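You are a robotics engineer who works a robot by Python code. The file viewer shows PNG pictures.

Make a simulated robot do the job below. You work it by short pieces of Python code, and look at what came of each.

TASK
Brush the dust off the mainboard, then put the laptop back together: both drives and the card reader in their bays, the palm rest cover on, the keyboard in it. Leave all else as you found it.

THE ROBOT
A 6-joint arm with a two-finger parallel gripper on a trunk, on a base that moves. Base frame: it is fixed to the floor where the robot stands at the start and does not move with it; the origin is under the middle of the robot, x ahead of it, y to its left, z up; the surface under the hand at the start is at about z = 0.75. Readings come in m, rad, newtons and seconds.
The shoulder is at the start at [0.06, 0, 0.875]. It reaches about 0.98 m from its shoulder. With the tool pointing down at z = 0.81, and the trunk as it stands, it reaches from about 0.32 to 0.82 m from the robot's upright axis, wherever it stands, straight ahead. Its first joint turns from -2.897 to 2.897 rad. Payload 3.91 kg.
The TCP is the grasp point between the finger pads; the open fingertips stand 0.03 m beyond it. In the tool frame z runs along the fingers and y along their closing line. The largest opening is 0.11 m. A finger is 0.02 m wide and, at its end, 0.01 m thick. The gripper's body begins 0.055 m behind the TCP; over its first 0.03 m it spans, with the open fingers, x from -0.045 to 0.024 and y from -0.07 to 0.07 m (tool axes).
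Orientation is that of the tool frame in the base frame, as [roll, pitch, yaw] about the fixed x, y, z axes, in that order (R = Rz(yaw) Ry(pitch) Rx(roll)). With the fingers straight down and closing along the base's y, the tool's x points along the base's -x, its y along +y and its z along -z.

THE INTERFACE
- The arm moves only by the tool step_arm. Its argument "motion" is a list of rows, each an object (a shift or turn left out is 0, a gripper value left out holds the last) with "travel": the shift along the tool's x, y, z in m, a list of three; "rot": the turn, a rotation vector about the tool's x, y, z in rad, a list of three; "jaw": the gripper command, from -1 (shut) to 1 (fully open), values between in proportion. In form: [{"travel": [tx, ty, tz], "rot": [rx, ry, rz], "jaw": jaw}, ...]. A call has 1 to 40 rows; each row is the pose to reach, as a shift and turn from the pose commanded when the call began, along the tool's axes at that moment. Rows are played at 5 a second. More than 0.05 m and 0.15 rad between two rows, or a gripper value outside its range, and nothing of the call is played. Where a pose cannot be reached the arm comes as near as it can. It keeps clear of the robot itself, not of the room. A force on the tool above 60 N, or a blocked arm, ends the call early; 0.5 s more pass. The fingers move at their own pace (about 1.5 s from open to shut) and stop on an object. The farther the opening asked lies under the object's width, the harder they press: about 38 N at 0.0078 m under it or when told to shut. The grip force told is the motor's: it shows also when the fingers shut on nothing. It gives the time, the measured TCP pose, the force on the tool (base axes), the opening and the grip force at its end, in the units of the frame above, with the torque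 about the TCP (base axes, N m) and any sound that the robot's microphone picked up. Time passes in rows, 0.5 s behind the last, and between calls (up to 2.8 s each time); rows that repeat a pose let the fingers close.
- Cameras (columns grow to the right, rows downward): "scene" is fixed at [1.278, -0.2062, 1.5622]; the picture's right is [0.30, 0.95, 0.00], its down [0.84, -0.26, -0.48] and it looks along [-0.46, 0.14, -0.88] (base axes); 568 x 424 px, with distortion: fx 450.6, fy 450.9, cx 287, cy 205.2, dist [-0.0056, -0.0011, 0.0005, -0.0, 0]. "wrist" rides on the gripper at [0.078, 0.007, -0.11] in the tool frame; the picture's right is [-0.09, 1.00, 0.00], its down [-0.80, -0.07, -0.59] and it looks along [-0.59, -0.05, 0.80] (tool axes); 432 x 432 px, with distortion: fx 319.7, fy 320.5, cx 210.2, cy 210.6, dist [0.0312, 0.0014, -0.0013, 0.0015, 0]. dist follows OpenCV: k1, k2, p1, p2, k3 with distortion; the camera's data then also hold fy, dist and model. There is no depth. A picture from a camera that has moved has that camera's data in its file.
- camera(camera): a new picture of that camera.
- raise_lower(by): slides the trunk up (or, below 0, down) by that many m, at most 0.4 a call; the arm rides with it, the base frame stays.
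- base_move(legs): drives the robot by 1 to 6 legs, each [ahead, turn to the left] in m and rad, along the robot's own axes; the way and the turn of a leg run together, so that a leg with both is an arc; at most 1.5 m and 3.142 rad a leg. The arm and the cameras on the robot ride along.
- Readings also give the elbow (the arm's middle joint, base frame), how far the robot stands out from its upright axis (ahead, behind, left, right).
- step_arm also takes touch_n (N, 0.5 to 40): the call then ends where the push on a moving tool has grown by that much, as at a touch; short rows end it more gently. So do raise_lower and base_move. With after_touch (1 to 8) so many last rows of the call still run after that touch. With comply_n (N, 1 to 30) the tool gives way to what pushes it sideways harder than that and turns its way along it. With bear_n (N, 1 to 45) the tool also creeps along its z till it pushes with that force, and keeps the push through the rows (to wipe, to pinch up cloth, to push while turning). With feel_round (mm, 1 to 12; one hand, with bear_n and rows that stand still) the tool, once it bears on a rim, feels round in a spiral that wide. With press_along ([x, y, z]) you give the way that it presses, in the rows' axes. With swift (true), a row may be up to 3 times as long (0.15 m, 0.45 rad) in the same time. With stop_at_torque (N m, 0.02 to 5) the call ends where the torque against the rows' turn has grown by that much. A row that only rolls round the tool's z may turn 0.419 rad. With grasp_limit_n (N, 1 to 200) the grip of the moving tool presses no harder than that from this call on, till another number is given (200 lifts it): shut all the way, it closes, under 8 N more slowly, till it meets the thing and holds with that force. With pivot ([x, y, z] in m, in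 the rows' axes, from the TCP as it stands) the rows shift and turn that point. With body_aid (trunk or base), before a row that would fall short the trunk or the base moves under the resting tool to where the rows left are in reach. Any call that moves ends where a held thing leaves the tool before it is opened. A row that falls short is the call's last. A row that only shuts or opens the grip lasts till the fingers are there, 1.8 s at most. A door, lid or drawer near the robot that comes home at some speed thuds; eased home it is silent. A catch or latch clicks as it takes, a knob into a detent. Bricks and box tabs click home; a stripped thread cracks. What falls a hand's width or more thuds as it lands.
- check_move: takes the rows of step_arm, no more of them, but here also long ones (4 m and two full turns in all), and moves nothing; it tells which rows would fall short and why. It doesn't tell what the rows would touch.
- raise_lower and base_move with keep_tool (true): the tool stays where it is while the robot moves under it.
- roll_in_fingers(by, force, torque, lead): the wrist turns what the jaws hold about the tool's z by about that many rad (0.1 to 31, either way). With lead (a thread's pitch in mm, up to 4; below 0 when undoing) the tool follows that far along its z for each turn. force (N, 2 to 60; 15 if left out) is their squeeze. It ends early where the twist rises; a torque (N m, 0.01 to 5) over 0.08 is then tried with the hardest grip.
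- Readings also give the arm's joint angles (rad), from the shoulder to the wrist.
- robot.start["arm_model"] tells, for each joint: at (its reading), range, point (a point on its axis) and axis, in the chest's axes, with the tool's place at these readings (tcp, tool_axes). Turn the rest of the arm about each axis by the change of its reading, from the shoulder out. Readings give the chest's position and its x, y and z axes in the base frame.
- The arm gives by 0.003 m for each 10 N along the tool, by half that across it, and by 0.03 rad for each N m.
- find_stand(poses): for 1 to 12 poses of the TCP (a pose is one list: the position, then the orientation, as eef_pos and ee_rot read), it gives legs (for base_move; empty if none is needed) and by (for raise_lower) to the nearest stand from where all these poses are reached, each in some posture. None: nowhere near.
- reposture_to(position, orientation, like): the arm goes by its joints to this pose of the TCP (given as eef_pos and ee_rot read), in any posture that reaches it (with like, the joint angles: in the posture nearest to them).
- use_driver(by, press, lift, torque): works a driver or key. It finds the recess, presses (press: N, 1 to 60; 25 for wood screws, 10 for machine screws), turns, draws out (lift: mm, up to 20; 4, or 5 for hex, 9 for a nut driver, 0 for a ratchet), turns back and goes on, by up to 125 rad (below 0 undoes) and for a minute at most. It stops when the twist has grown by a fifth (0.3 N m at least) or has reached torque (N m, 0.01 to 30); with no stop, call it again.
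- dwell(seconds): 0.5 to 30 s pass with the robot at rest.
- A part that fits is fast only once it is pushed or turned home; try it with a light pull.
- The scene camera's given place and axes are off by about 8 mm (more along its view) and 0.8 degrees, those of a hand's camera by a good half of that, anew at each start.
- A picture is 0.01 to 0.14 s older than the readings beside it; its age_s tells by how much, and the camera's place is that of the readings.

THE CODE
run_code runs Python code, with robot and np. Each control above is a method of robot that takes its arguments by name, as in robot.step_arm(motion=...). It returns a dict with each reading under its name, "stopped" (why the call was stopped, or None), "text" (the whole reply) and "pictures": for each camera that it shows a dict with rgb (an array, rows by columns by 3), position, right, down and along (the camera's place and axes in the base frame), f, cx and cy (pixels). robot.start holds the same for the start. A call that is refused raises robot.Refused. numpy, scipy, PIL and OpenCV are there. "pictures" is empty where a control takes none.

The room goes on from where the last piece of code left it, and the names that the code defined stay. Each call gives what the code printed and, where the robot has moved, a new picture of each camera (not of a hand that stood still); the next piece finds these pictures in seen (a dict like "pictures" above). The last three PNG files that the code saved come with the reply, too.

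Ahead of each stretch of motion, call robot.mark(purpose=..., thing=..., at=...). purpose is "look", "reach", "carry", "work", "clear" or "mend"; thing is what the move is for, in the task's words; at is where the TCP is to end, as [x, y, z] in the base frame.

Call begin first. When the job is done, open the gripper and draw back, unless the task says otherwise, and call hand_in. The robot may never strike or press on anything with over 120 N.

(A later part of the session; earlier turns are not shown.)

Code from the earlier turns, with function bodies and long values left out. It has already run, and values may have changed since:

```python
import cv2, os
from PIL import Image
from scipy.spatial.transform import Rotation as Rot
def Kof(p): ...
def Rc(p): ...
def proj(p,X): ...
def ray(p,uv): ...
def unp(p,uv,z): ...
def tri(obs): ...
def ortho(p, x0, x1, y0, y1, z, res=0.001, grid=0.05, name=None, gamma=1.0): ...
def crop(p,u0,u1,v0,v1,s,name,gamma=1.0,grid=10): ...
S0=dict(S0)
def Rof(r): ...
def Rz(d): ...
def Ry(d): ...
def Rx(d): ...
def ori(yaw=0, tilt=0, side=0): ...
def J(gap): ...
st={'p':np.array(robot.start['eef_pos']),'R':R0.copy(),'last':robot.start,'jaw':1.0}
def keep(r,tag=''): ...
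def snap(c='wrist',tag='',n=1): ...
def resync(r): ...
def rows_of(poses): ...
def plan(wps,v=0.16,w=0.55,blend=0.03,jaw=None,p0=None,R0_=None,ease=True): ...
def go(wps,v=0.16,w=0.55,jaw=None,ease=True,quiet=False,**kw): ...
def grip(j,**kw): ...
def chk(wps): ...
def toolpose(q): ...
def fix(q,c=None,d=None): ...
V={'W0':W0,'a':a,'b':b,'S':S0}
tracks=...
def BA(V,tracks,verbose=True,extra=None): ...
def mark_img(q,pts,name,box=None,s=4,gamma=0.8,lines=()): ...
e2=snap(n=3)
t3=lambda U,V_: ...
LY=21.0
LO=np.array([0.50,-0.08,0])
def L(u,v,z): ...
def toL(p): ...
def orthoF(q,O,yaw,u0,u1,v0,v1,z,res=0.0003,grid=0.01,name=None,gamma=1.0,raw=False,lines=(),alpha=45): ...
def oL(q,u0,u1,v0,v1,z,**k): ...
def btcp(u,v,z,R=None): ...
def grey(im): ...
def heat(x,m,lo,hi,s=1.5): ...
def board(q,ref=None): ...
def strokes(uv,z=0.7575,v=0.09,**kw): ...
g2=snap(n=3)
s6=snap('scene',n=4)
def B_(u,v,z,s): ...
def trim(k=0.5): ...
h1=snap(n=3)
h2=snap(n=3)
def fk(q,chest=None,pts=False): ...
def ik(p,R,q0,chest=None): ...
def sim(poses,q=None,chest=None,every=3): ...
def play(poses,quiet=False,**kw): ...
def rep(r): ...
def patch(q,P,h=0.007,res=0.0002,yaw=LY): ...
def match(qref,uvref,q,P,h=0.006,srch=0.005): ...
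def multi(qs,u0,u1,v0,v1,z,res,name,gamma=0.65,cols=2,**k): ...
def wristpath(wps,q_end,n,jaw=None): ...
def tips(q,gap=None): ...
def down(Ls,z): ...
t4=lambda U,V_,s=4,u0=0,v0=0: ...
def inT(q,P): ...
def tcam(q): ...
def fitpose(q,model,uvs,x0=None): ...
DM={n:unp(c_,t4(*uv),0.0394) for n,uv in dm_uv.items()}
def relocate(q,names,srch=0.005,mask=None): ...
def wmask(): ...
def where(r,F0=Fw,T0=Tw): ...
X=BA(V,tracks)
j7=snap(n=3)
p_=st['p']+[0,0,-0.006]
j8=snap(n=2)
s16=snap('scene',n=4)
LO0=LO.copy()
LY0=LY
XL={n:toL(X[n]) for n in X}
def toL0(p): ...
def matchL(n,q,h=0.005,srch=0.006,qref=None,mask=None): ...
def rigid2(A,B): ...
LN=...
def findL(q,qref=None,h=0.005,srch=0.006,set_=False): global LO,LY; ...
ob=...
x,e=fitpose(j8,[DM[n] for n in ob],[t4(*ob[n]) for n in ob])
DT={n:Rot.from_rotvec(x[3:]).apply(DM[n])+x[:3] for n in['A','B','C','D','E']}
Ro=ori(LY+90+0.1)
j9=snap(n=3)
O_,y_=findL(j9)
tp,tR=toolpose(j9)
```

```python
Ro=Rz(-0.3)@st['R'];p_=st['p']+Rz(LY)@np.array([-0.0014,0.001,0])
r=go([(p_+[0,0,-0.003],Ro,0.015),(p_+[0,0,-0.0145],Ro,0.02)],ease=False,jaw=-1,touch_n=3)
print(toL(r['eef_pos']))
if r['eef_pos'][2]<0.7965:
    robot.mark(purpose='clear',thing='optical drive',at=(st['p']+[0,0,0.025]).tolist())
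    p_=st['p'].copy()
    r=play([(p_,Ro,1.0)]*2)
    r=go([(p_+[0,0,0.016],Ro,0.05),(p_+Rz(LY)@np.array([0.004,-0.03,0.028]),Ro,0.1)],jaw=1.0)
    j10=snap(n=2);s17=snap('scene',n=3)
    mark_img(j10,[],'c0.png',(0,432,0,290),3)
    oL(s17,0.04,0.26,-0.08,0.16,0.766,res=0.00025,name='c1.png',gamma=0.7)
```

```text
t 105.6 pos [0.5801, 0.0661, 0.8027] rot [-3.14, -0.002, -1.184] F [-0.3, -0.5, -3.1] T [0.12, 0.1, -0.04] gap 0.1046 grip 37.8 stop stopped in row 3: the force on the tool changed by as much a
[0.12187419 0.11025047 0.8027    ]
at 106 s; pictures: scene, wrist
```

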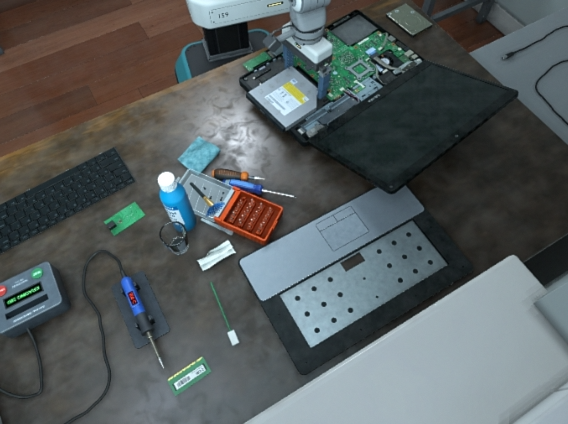

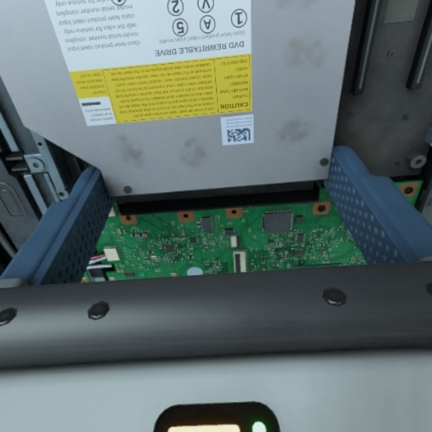

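```python
j10=snap(n=3)
O_,y_=findL(j10)
tp,tR=toolpose(j10)
for n in DT: print(n,np.round(Rz(y_).T@(tp+tR@DT[n]-O_)*1000,1))
r=robot.dwell(seconds=0.5);rep(r);st['last']=r
```

```text
['h1', 'h2', 'h3', 'h4', 'h5', 'post2', 'wc'] O [ 0.5093 -0.0822  0.    ] yaw 22.2 max err mm 0.1 mean shift in L [ 0.3 -0.3 -0. ]
A [ 68.6 111.5 779. ]
B [173.4 112.  779.3]
C [ 69.  -21.4 780.3]
D [199.7 -21.  780.7]
E [199.3  74.  779.8]
t 106.1 pos [0.5781, 0.0641, 0.8035] rot [-3.14, -0.001, -1.182] F [-0.7, 0.5, -1.2] T [0.09, 0.05, -0.01] gap 0.1046 grip 37.7 stop 
    ['mean force: [-0.2, 0.11, -1.85]']
at 106 s; pictures: scene, wrist
```

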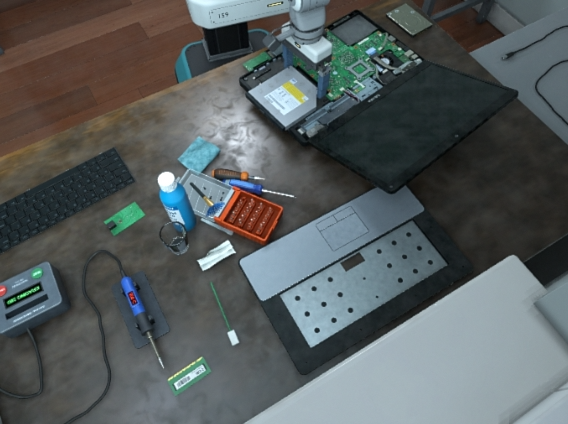

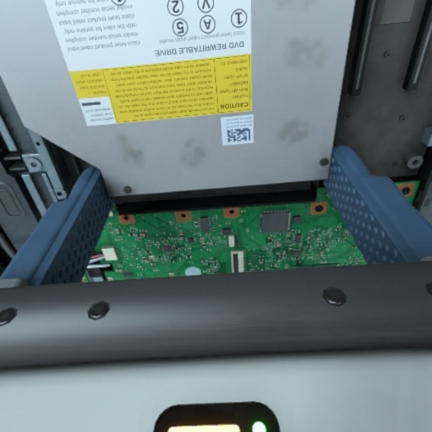

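```python
j10=snap(n=3)
O_,y_=findL(j10)
tp,tR=toolpose(j10)
cur={n:Rz(y_).T@(tp+tR@DT[n]-O_) for n in DT};print({n:np.round(v*1000,1) for n,v in cur.items()})
du=0.0683-(cur['A'][0]+cur['C'][0])/2;print(du)
resync(st['last']);Ro=st['R'].copy()
p_=st['p']+Rz(LY)@np.array([du,0,0])
r=go([(p_+[0,0,-0.0105],Ro,0.015)],ease=False,jaw=-1,touch_n=4)
print(toL(r['eef_pos']))
```

```text
['h1', 'h2', 'h3', 'h4', 'h5', 'post2', 'wc'] O [ 0.5077 -0.0825  0.    ] yaw 22.25 max err mm 0.6 mean shift in L [-1.5  0.  -0. ]
{'A': array([ 67.2, 112.2, 778.3]), 'B': array([172. , 112.8, 778.6]), 'C': array([ 67.9, -20.8, 779.6]), 'D': array([198.6, -20.2, 780. ]), 'E': array([198. ,  74.8, 779.1])}
0.000771512999834259
t 107.6 pos [0.5793, 0.0654, 0.795] rot [-3.142, -0.001, -1.182] F [-0.1, -0.3, -1.1] T [0.08, 0.06, 0.0] gap 0.1046 grip 37.9 stop stopped in row 4: the force on the tool changed by as much a
[0.12086931 0.10990373 0.795     ]
at 108 s; pictures: scene, wrist
```

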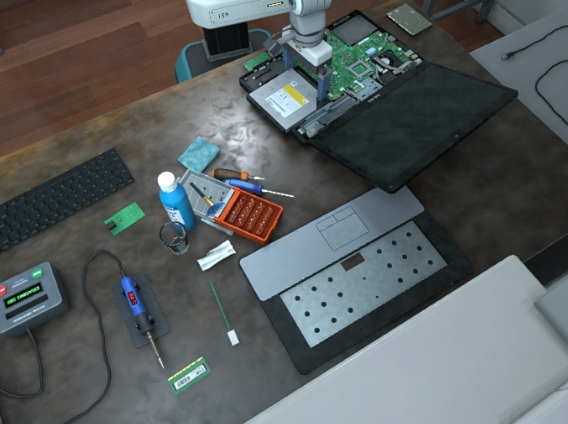

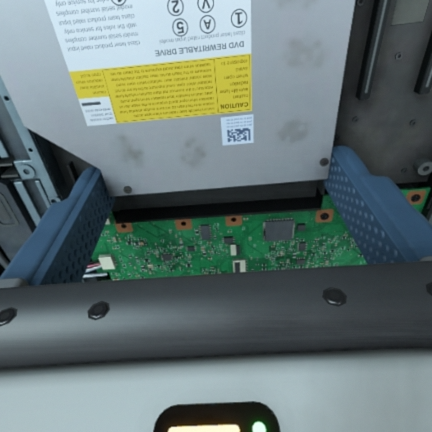

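```python
robot.mark(purpose='clear',thing='optical drive',at=(st['p']+[0,0,0.025]).tolist())
Ro=ori(LY+90)
p_=st['p']+[0,0,0.0005]
r=play([(p_,st['R'],1.0)]*2)
r=go([(p_+[0,0,0.02],Ro,0.05)],jaw=1.0)
j11=snap(n=2);s17=snap('scene',n=3)
mark_img(j11,[],'c0.png',(0,432,0,290),3)
oL(s17,0.04,0.26,-0.08,0.16,0.766,res=0.00025,name='c1.png',gamma=0.7)
```

```text
resid mm [-0.1 -0.4  0.4]
t 108.4 pos [0.5794, 0.0658, 0.7951] rot [-3.141, -0.003, -1.19] F [-0.1, 0.5, -0.6] T [0.01, -0.01, -0.02] gap 0.1103 grip 0.2 stop 
resid mm [ 1.2  1.  -0.6]
t 109.7 pos [0.5781, 0.0644, 0.8161] rot [-3.141, -0.003, -1.19] F [-0.3, 0.1, 1.2] T [0.04, 0.05, 0.02] gap 0.1103 grip 0.1 stop
at 110 s; pictures: scene, wrist, c0.png, c1.png
```

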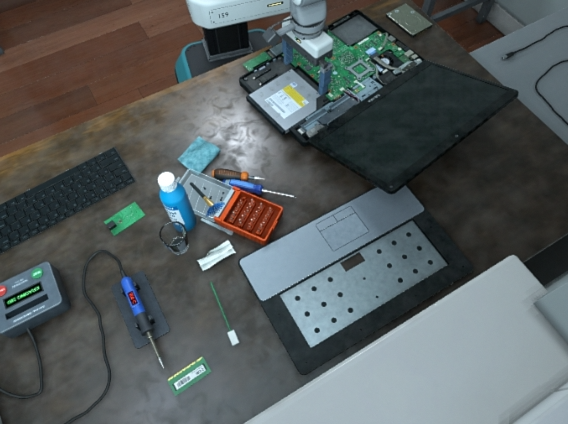

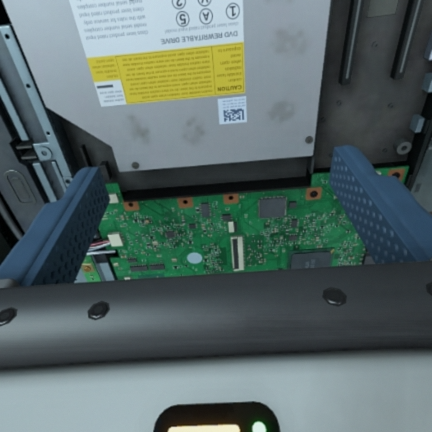

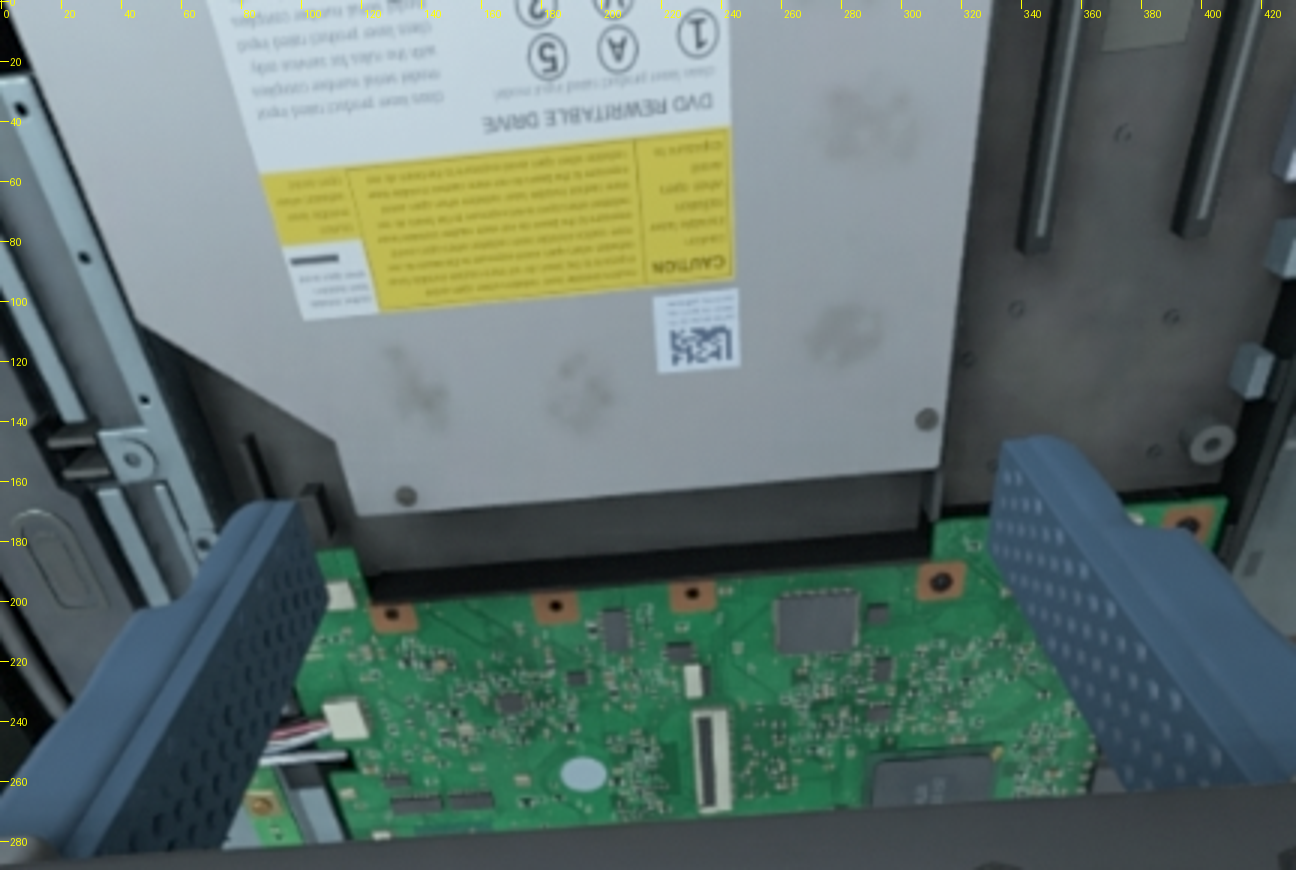

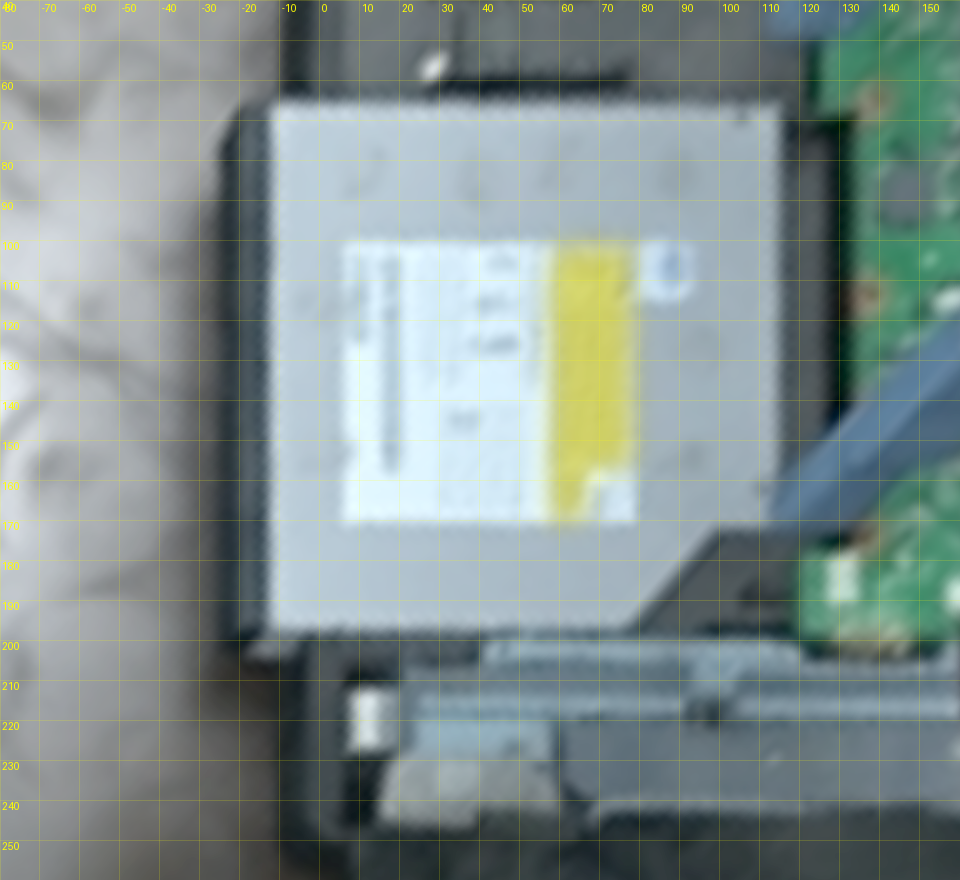

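```python
robot.mark(purpose='reach',thing='optical drive bezel',at=L(0.1335,-0.036,0.787).tolist())
r=go([(L(0.1335,-0.02,0.818),Ro,0.14),(L(0.1335,-0.038,0.808),Ro,0.06),(L(0.1335,-0.038,0.787),Ro,0.06)],jaw=J(0.06))
j12=snap(n=2)
robot.mark(purpose='work',thing='optical drive',at=L(0.1335,-0.012,0.787).tolist())
r=go([(L(0.1335,-0.009,0.787),Ro)],v=0.02,ease=False,touch_n=6)
print(toL(r['eef_pos']))
j13=snap(n=2);s18=snap('scene',n=3)
findL(s18,qref=s6,h=0.009,srch=0.008)
mark_img(j13,[],'c0.png',(0,432,0,290),3)
oL(s18,0.04,0.26,-0.08,0.16,0.7675,res=0.00025,name='c1.png',gamma=0.7)
```

```text
resid mm [ 0.9 -0.7  1.4]
t 112.2 pos [0.6459, -0.0661, 0.7856] rot [3.139, -0.001, -1.182] F [0.3, 0.2, -0.4] T [0.02, 0.01, -0.03] gap 0.0594 grip 0.1 stop 
t 114.7 pos [0.6362, -0.0419, 0.7866] rot [3.14, -0.002, -1.184] F [0.2, 0.7, 0.9] T [0.0, 0.0, -0.03] gap 0.0594 grip 0.0 stop stopped in row 8: the force on the tool changed by as much a
[ 0.13311791 -0.01093034  0.7866    ]
['h1', 'h7', 'h8', 'h9', 'h10', 'osq', 'ch2', 'circ', 'cpu1', 'cpu2', 'cpu3', 'blue', 'wc', 'wc2', 'wc3', 'fanw'] O [ 0.509  -0.0819  0.    ] yaw 22.19 max err mm 0.8 mean shift in L [ 0.1  0.  -0. ]
at 115 s; pictures: scene, wrist, c0.png, c1.png
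```

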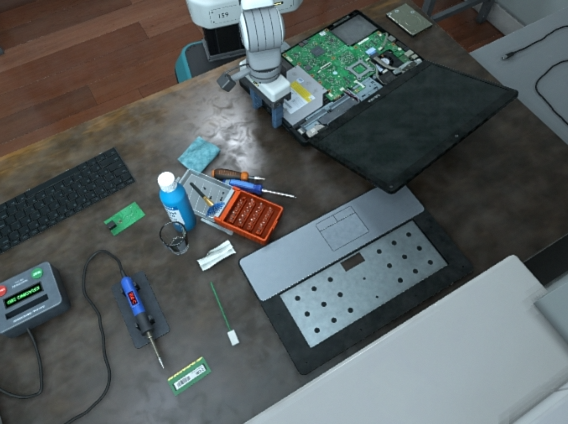

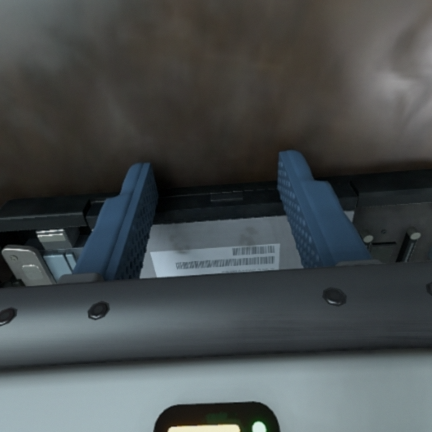

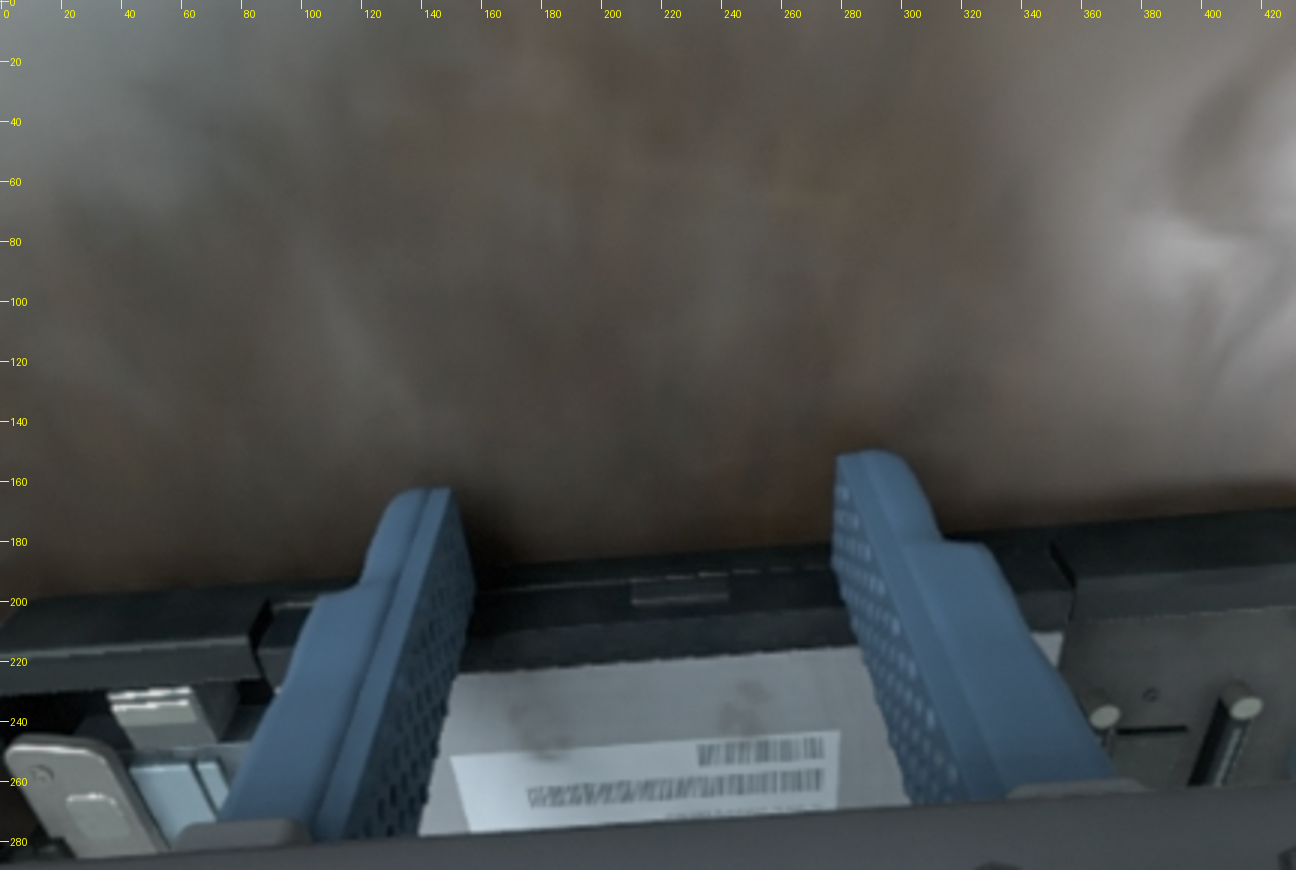

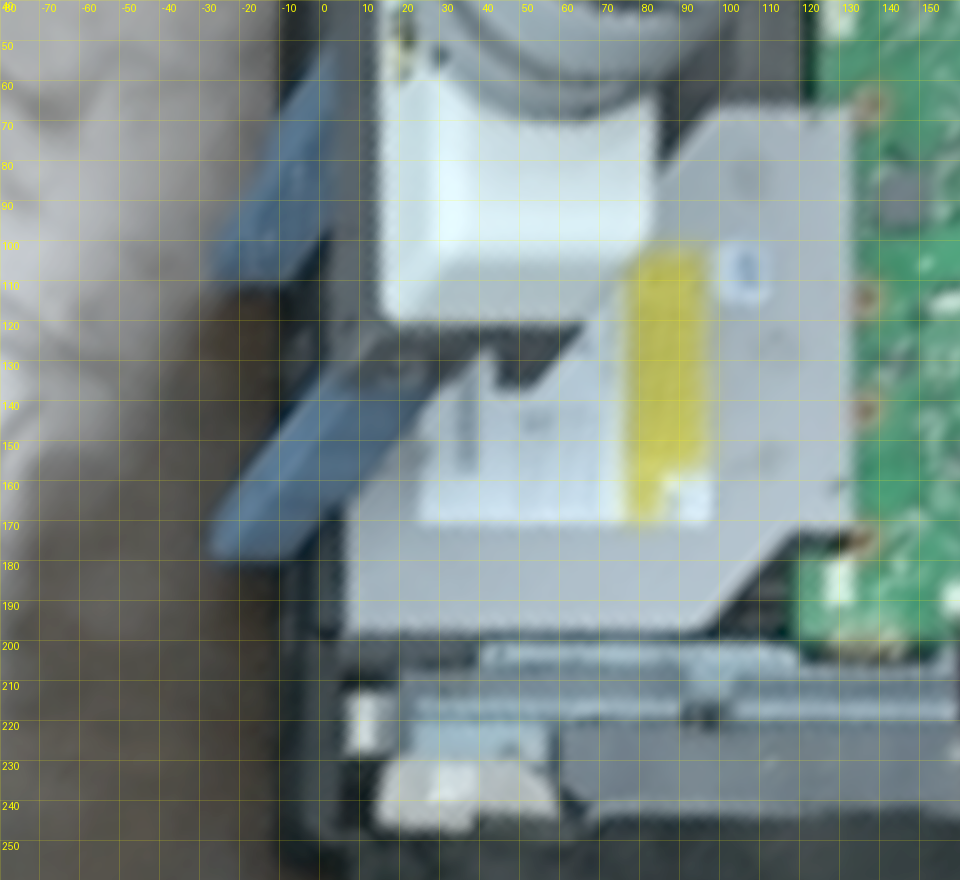

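```python
def multi0(qs,u0,u1,v0,v1,z,res,name,gamma=0.55,cols=2,**k):
    ims=[np.array(orthoF(q,LO0,LY0,u0,u1,v0,v1,z,res=res,gamma=gamma,**k)) for q in qs]
    while len(ims)%cols: ims.append(ims[0]*0)
    Image.fromarray(np.vstack([np.hstack(ims[i:i+cols]) for i in range(0,len(ims),cols)])).save(name)
multi0([e2,g2,h1,h2],0.005,0.115,0.26,0.39,0.765,0.00016,'c0.png',alpha=25)
multi0([S0,g2,h2],0.04,0.19,0.40,0.52,0.759,0.00022,'c1.png',cols=3,gamma=0.8)
for q in(e2,g2,h1,h2): print(np.round(toL0(fix(q)['position']),3))
```

```text
[0.071 0.22  1.05 ]
[0.073 0.355 1.003]
[0.176 0.19  0.988]
[0.172 0.266 0.973]
at 115 s; pictures: c0.png, c1.png
```

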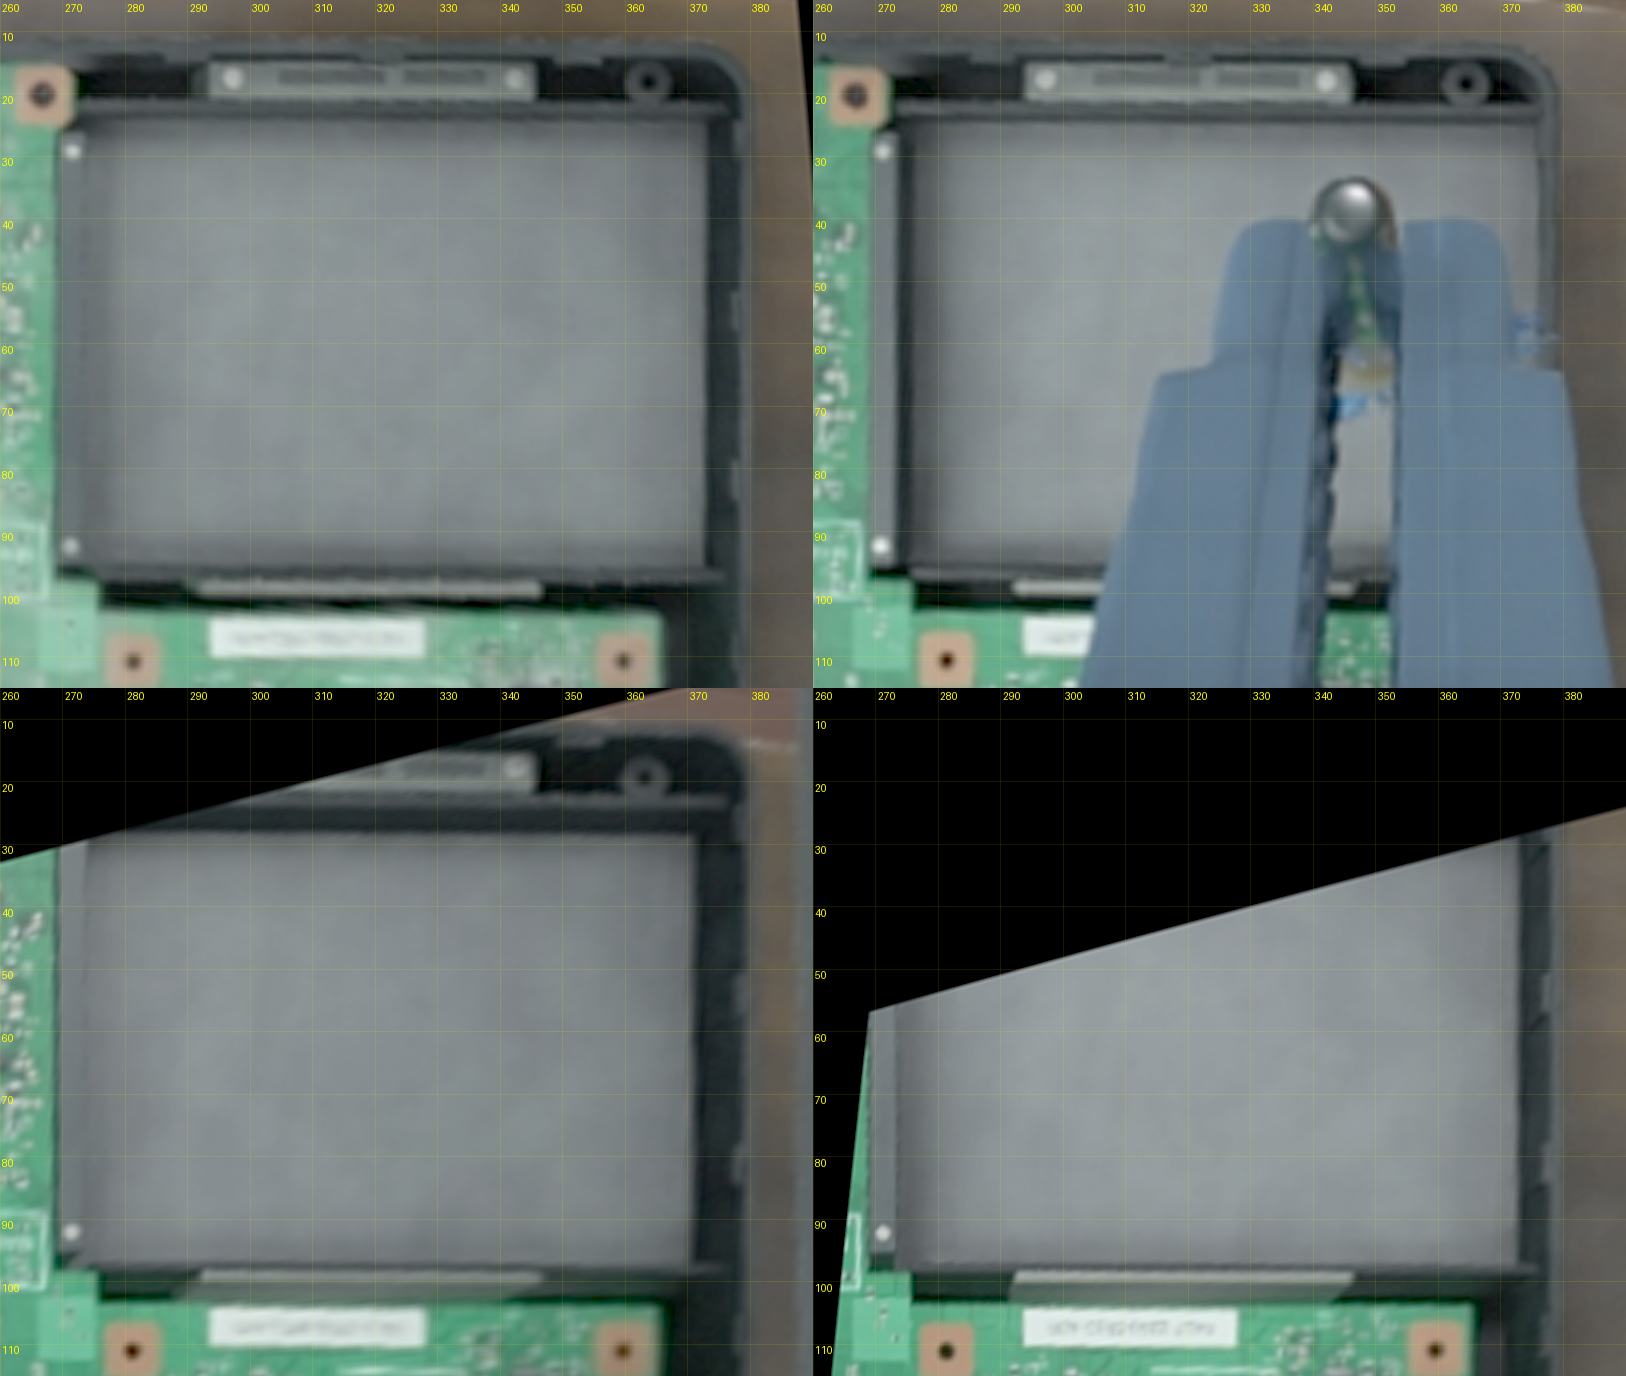

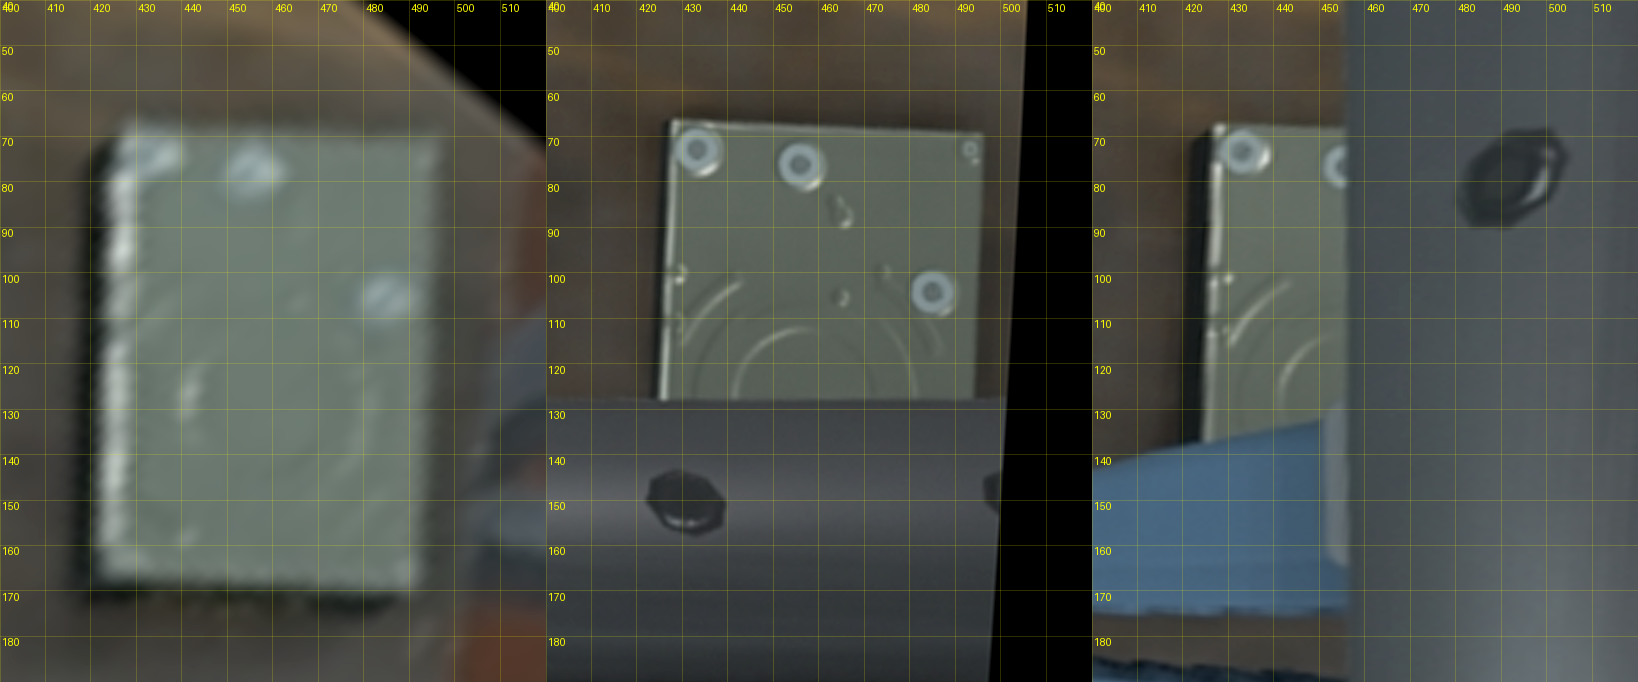

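```python
def L0(u,v,z): return LO0+Rz(LY0)@np.array([u,v,0])+[0,0,z]
HY=LY0-2.4;hc=L0(0.118,0.459,0.7585);print(hc)
robot.mark(purpose='reach',thing='hard drive',at=(hc+[0,0,0.026]).tolist())
wp=[(L(0.1335,-0.018,0.80),Ro,0.06),(L(0.12,0.02,0.85),ori(105),0.15),(L0(0.07,0.30,0.87),ori(45,6),0.18),(L0(0.07,0.455,0.835),ori(HY,10),0.15)]
ps=plan(wp,w=0.65);ps=[(p,R,J(0.06) if i<4 else J(0.088)) for i,(p,R,_) in enumerate(ps)]
r=play(ps)
k0=snap(n=3)
r=go([(hc+[0,0,0.048],ori(HY))],v=0.1,jaw=J(0.088))
k1=snap(n=3)
mark_img(k0,[],'c0.png',(60,380,40,290),5,gamma=0.6)
cs=[hc+Rz(HY)@np.array([a_*0.05,b_*0.035,0]) for a_,b_ in[(-1,-1),(-1,1),(1,1),(1,-1),(-1,-1)]]
mark_img(k1,[],'c1.png',(0,432,0,290),4,lines=[cs]+down(tips(k1),0.7585))
```

```text
[0.4456716  0.39080083 0.7585    ]
resid mm [-1.   0.7 -2.7]
t 119.0 pos [0.4033, 0.3692, 0.8377] rot [3.141, 0.177, -2.82] F [-0.5, -0.1, -0.2] T [0.0, -0.01, -0.01] gap 0.0873 grip 0.1 stop 
resid mm [-0.  -1.6 -1. ]
t 120.4 pos [0.4457, 0.3924, 0.8075] rot [3.138, -0.001, -2.818] F [0.4, -0.1, 0.2] T [0.01, -0.01, 0.02] gap 0.0873 grip 0.0 stop
at 120 s; pictures: scene, wrist, c0.png, c1.png
```

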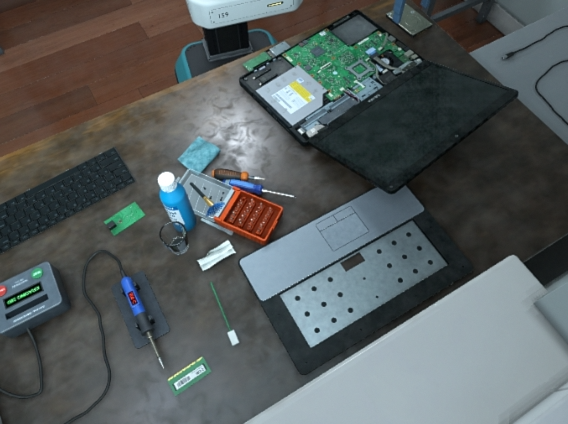

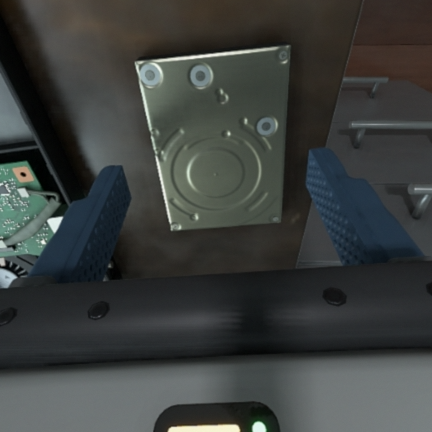

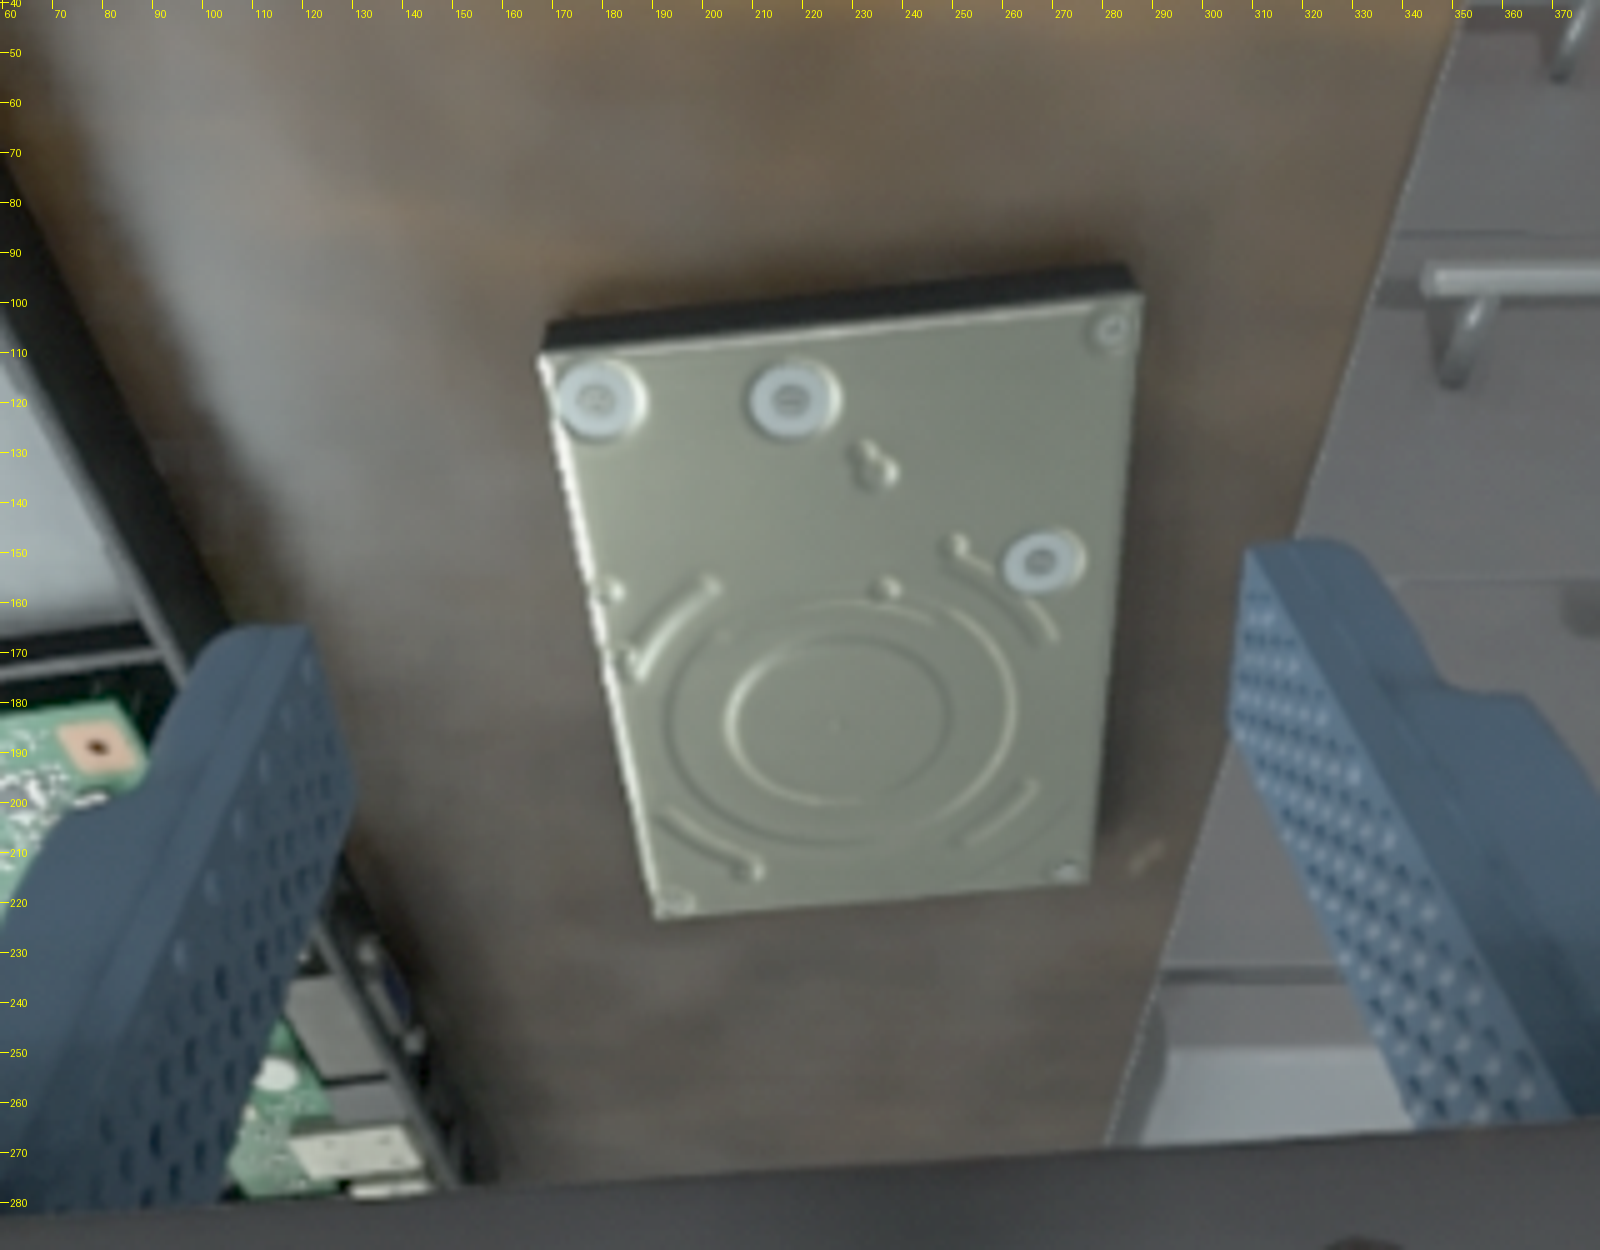

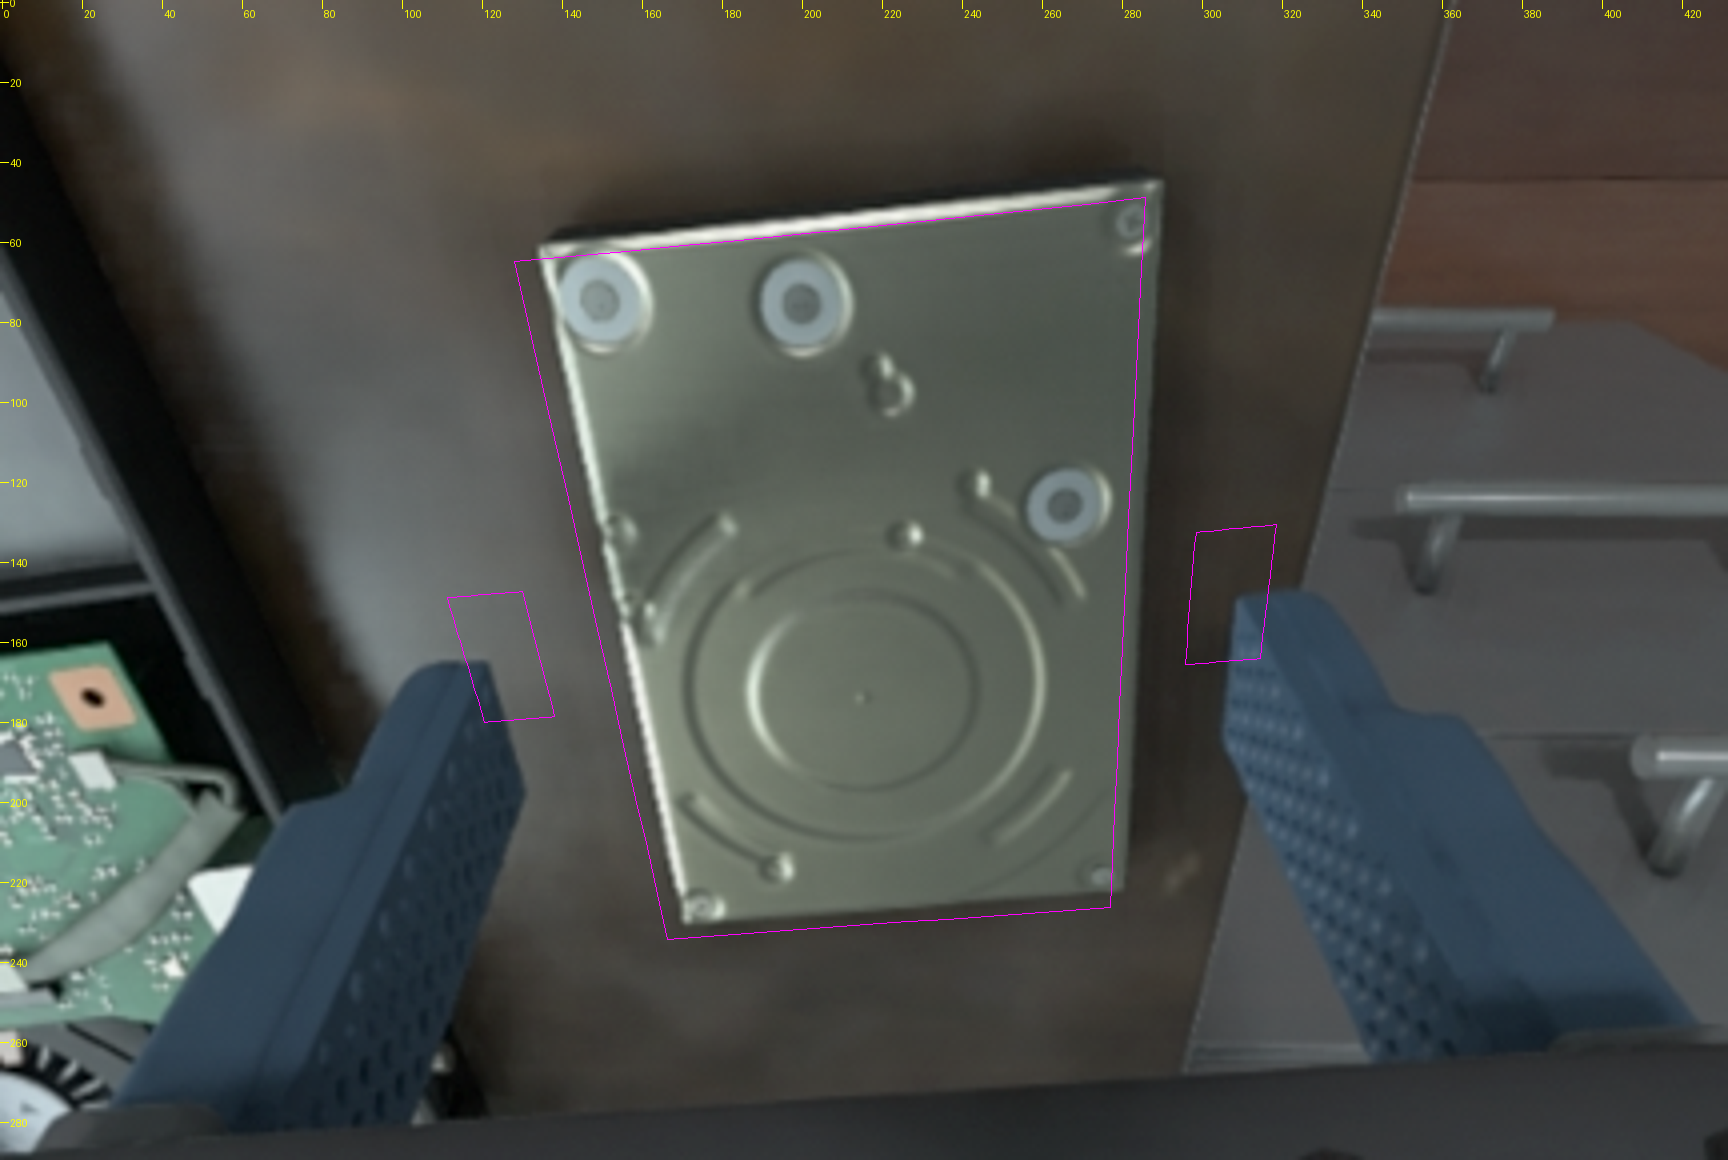

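```python
crop(S0,380,440,0,45,22,'c0.png',gamma=0.5)
f5=lambda U,V_:t4(U,V_,5,60,40)
hk={'a':(f5(537,355),t4(538,244)),'b':(f5(1144,292),t4(1163,179)),'c':(f5(1090,882),t4(1124,888)),'d':(f5(655,920),t4(683,923)),'s1':(f5(596,400),t4(599,300)),'s2':(f5(790,400),t4(801,303)),'s3':(f5(1040,562),t4(1065,507)),'hub':(f5(839,725),t4(863,698))}
for n,(a0,a1) in hk.items():
    P_,e=tri([(fix(k0),a0),(fix(k1),a1)]);print(n,np.round(P_,4),e)
for z in(0.046,0.048,0.05,0.052):
    C_=np.array([unp(tcam(k1),hk[n][1],z) for n in 'abcd']);print(z,np.round(np.linalg.norm(C_-np.roll(C_,1,0),axis=1)*1000,1),np.round(C_.mean(0)*1000,1),np.degrees(np.arctan2(*(C_[0]+C_[1]-C_[2]-C_[3])[1::-1])))
```

```text
a [0.4066 0.3441 0.7612] [array([ 0.9, -0.3]), array([-1.2,  0.4])]
b [0.3849 0.4085 0.7608] [array([ 0.4, -0. ]), array([-0.5,  0.1])]
c [0.4745 0.4382 0.7633] [array([0.3, 0. ]), array([-0.4,  0. ])]
d [0.4963 0.3749 0.7638] [array([ 0.6, -0.3]), array([-0.8,  0.3])]
s1 [0.4106 0.3514 0.7616] [array([ 0.6, -0.2]), array([-0.9,  0.3])]
s2 [0.4055 0.3734 0.7618] [array([ 0.7, -0.2]), array([-0.9,  0.2])]
s3 [0.4212 0.4103 0.7613] [array([ 0.6, -0. ]), array([-0.7,  0.1])]
hub [0.4527 0.3924 0.7621] [array([ 0.5, -0.1]), array([-0.6,  0.1])]
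0.046 [97.2 67.8 96.6 68. ] [ 2.1  2.5 46. ] -0.004255018848286001
0.048 [98.5 68.7 97.9 68.9] [ 1.   2.5 48. ] -0.004255018848288224
0.05 [99.8 69.6 99.2 69.8] [ 0.   2.5 50. ] -0.004255018848288393
0.052 [101.1  70.4 100.4  70.7] [-1.   2.5 52. ] -0.004255018848288558
at 120 s; pictures: c0.png
```

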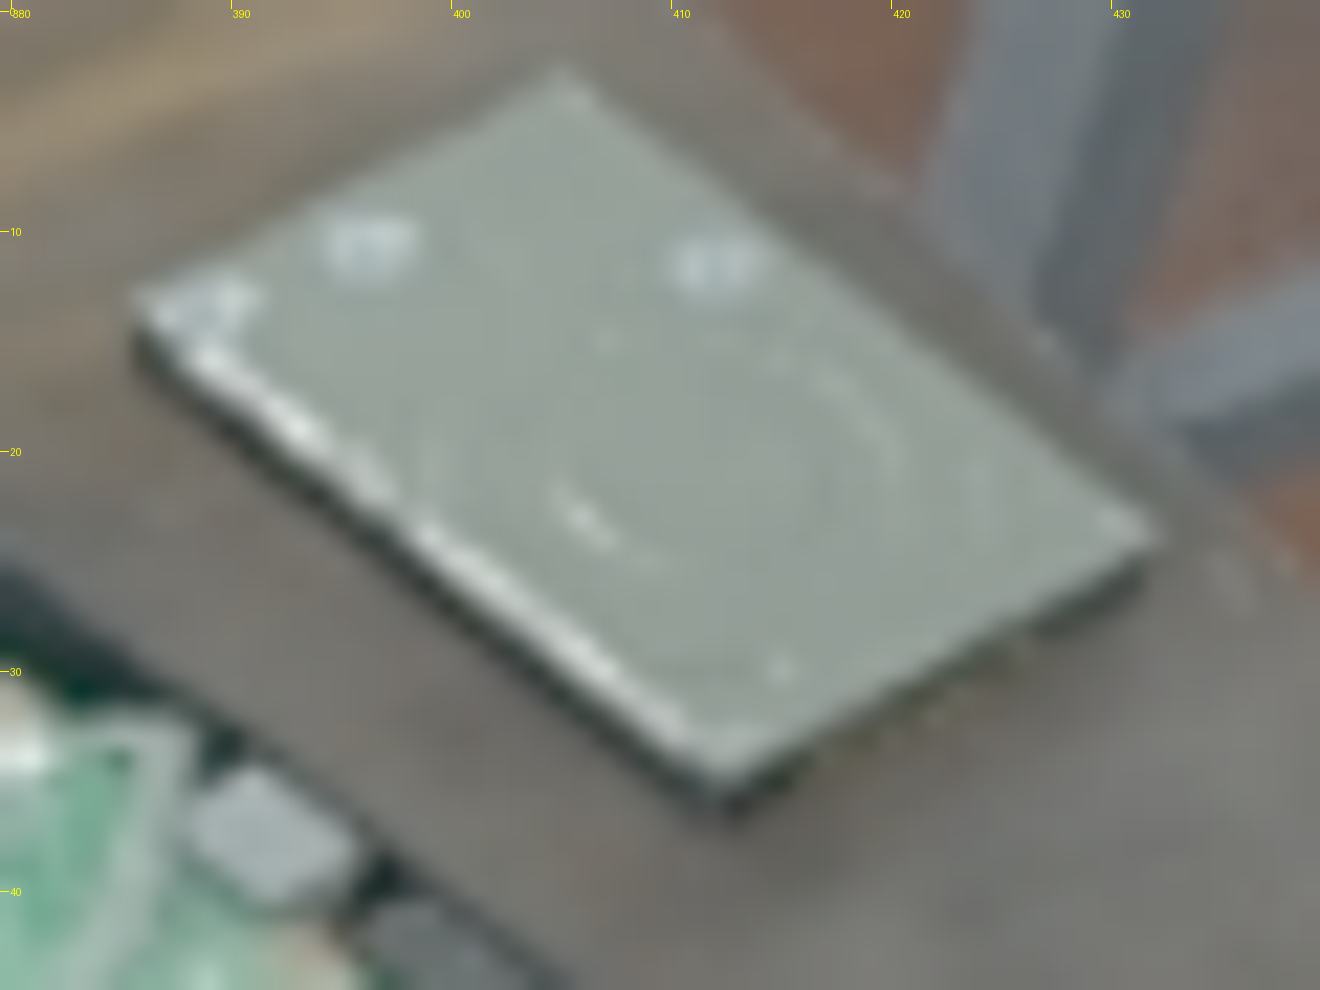

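```python
Rh=st['R'].copy();ph=st['p']+Rh@np.array([0.0,0.0025,0.0252])
r=go([(ph+[0,0,0.012],Rh,0.05),(ph,Rh,0.04)],jaw=J(0.088))
r=grip(-1)
k2=snap(n=2)
mark_img(k2,[],'c1.png',(0,432,0,290),4)
```

```text
resid mm [ 0.3  1.5 -1.9]
t 121.8 pos [0.4446, 0.3923, 0.7836] rot [3.138, -0.001, -2.818] F [-0.2, -0.2, 0.2] T [-0.02, -0.01, 0.0] gap 0.0873 grip 0.1 stop 
resid mm [-0.9 -0.3 -0.5]
t 123.0 pos [0.4457, 0.3935, 0.783] rot [3.139, -0.001, -2.818] F [0.4, 0.2, -0.2] T [-0.04, -0.01, 0.05] gap 0.0692 grip 38.0 stop 
    ['mean force: [-0.06, 0.06, 0.17]']
at 123 s; pictures: scene, wrist, c1.png
```

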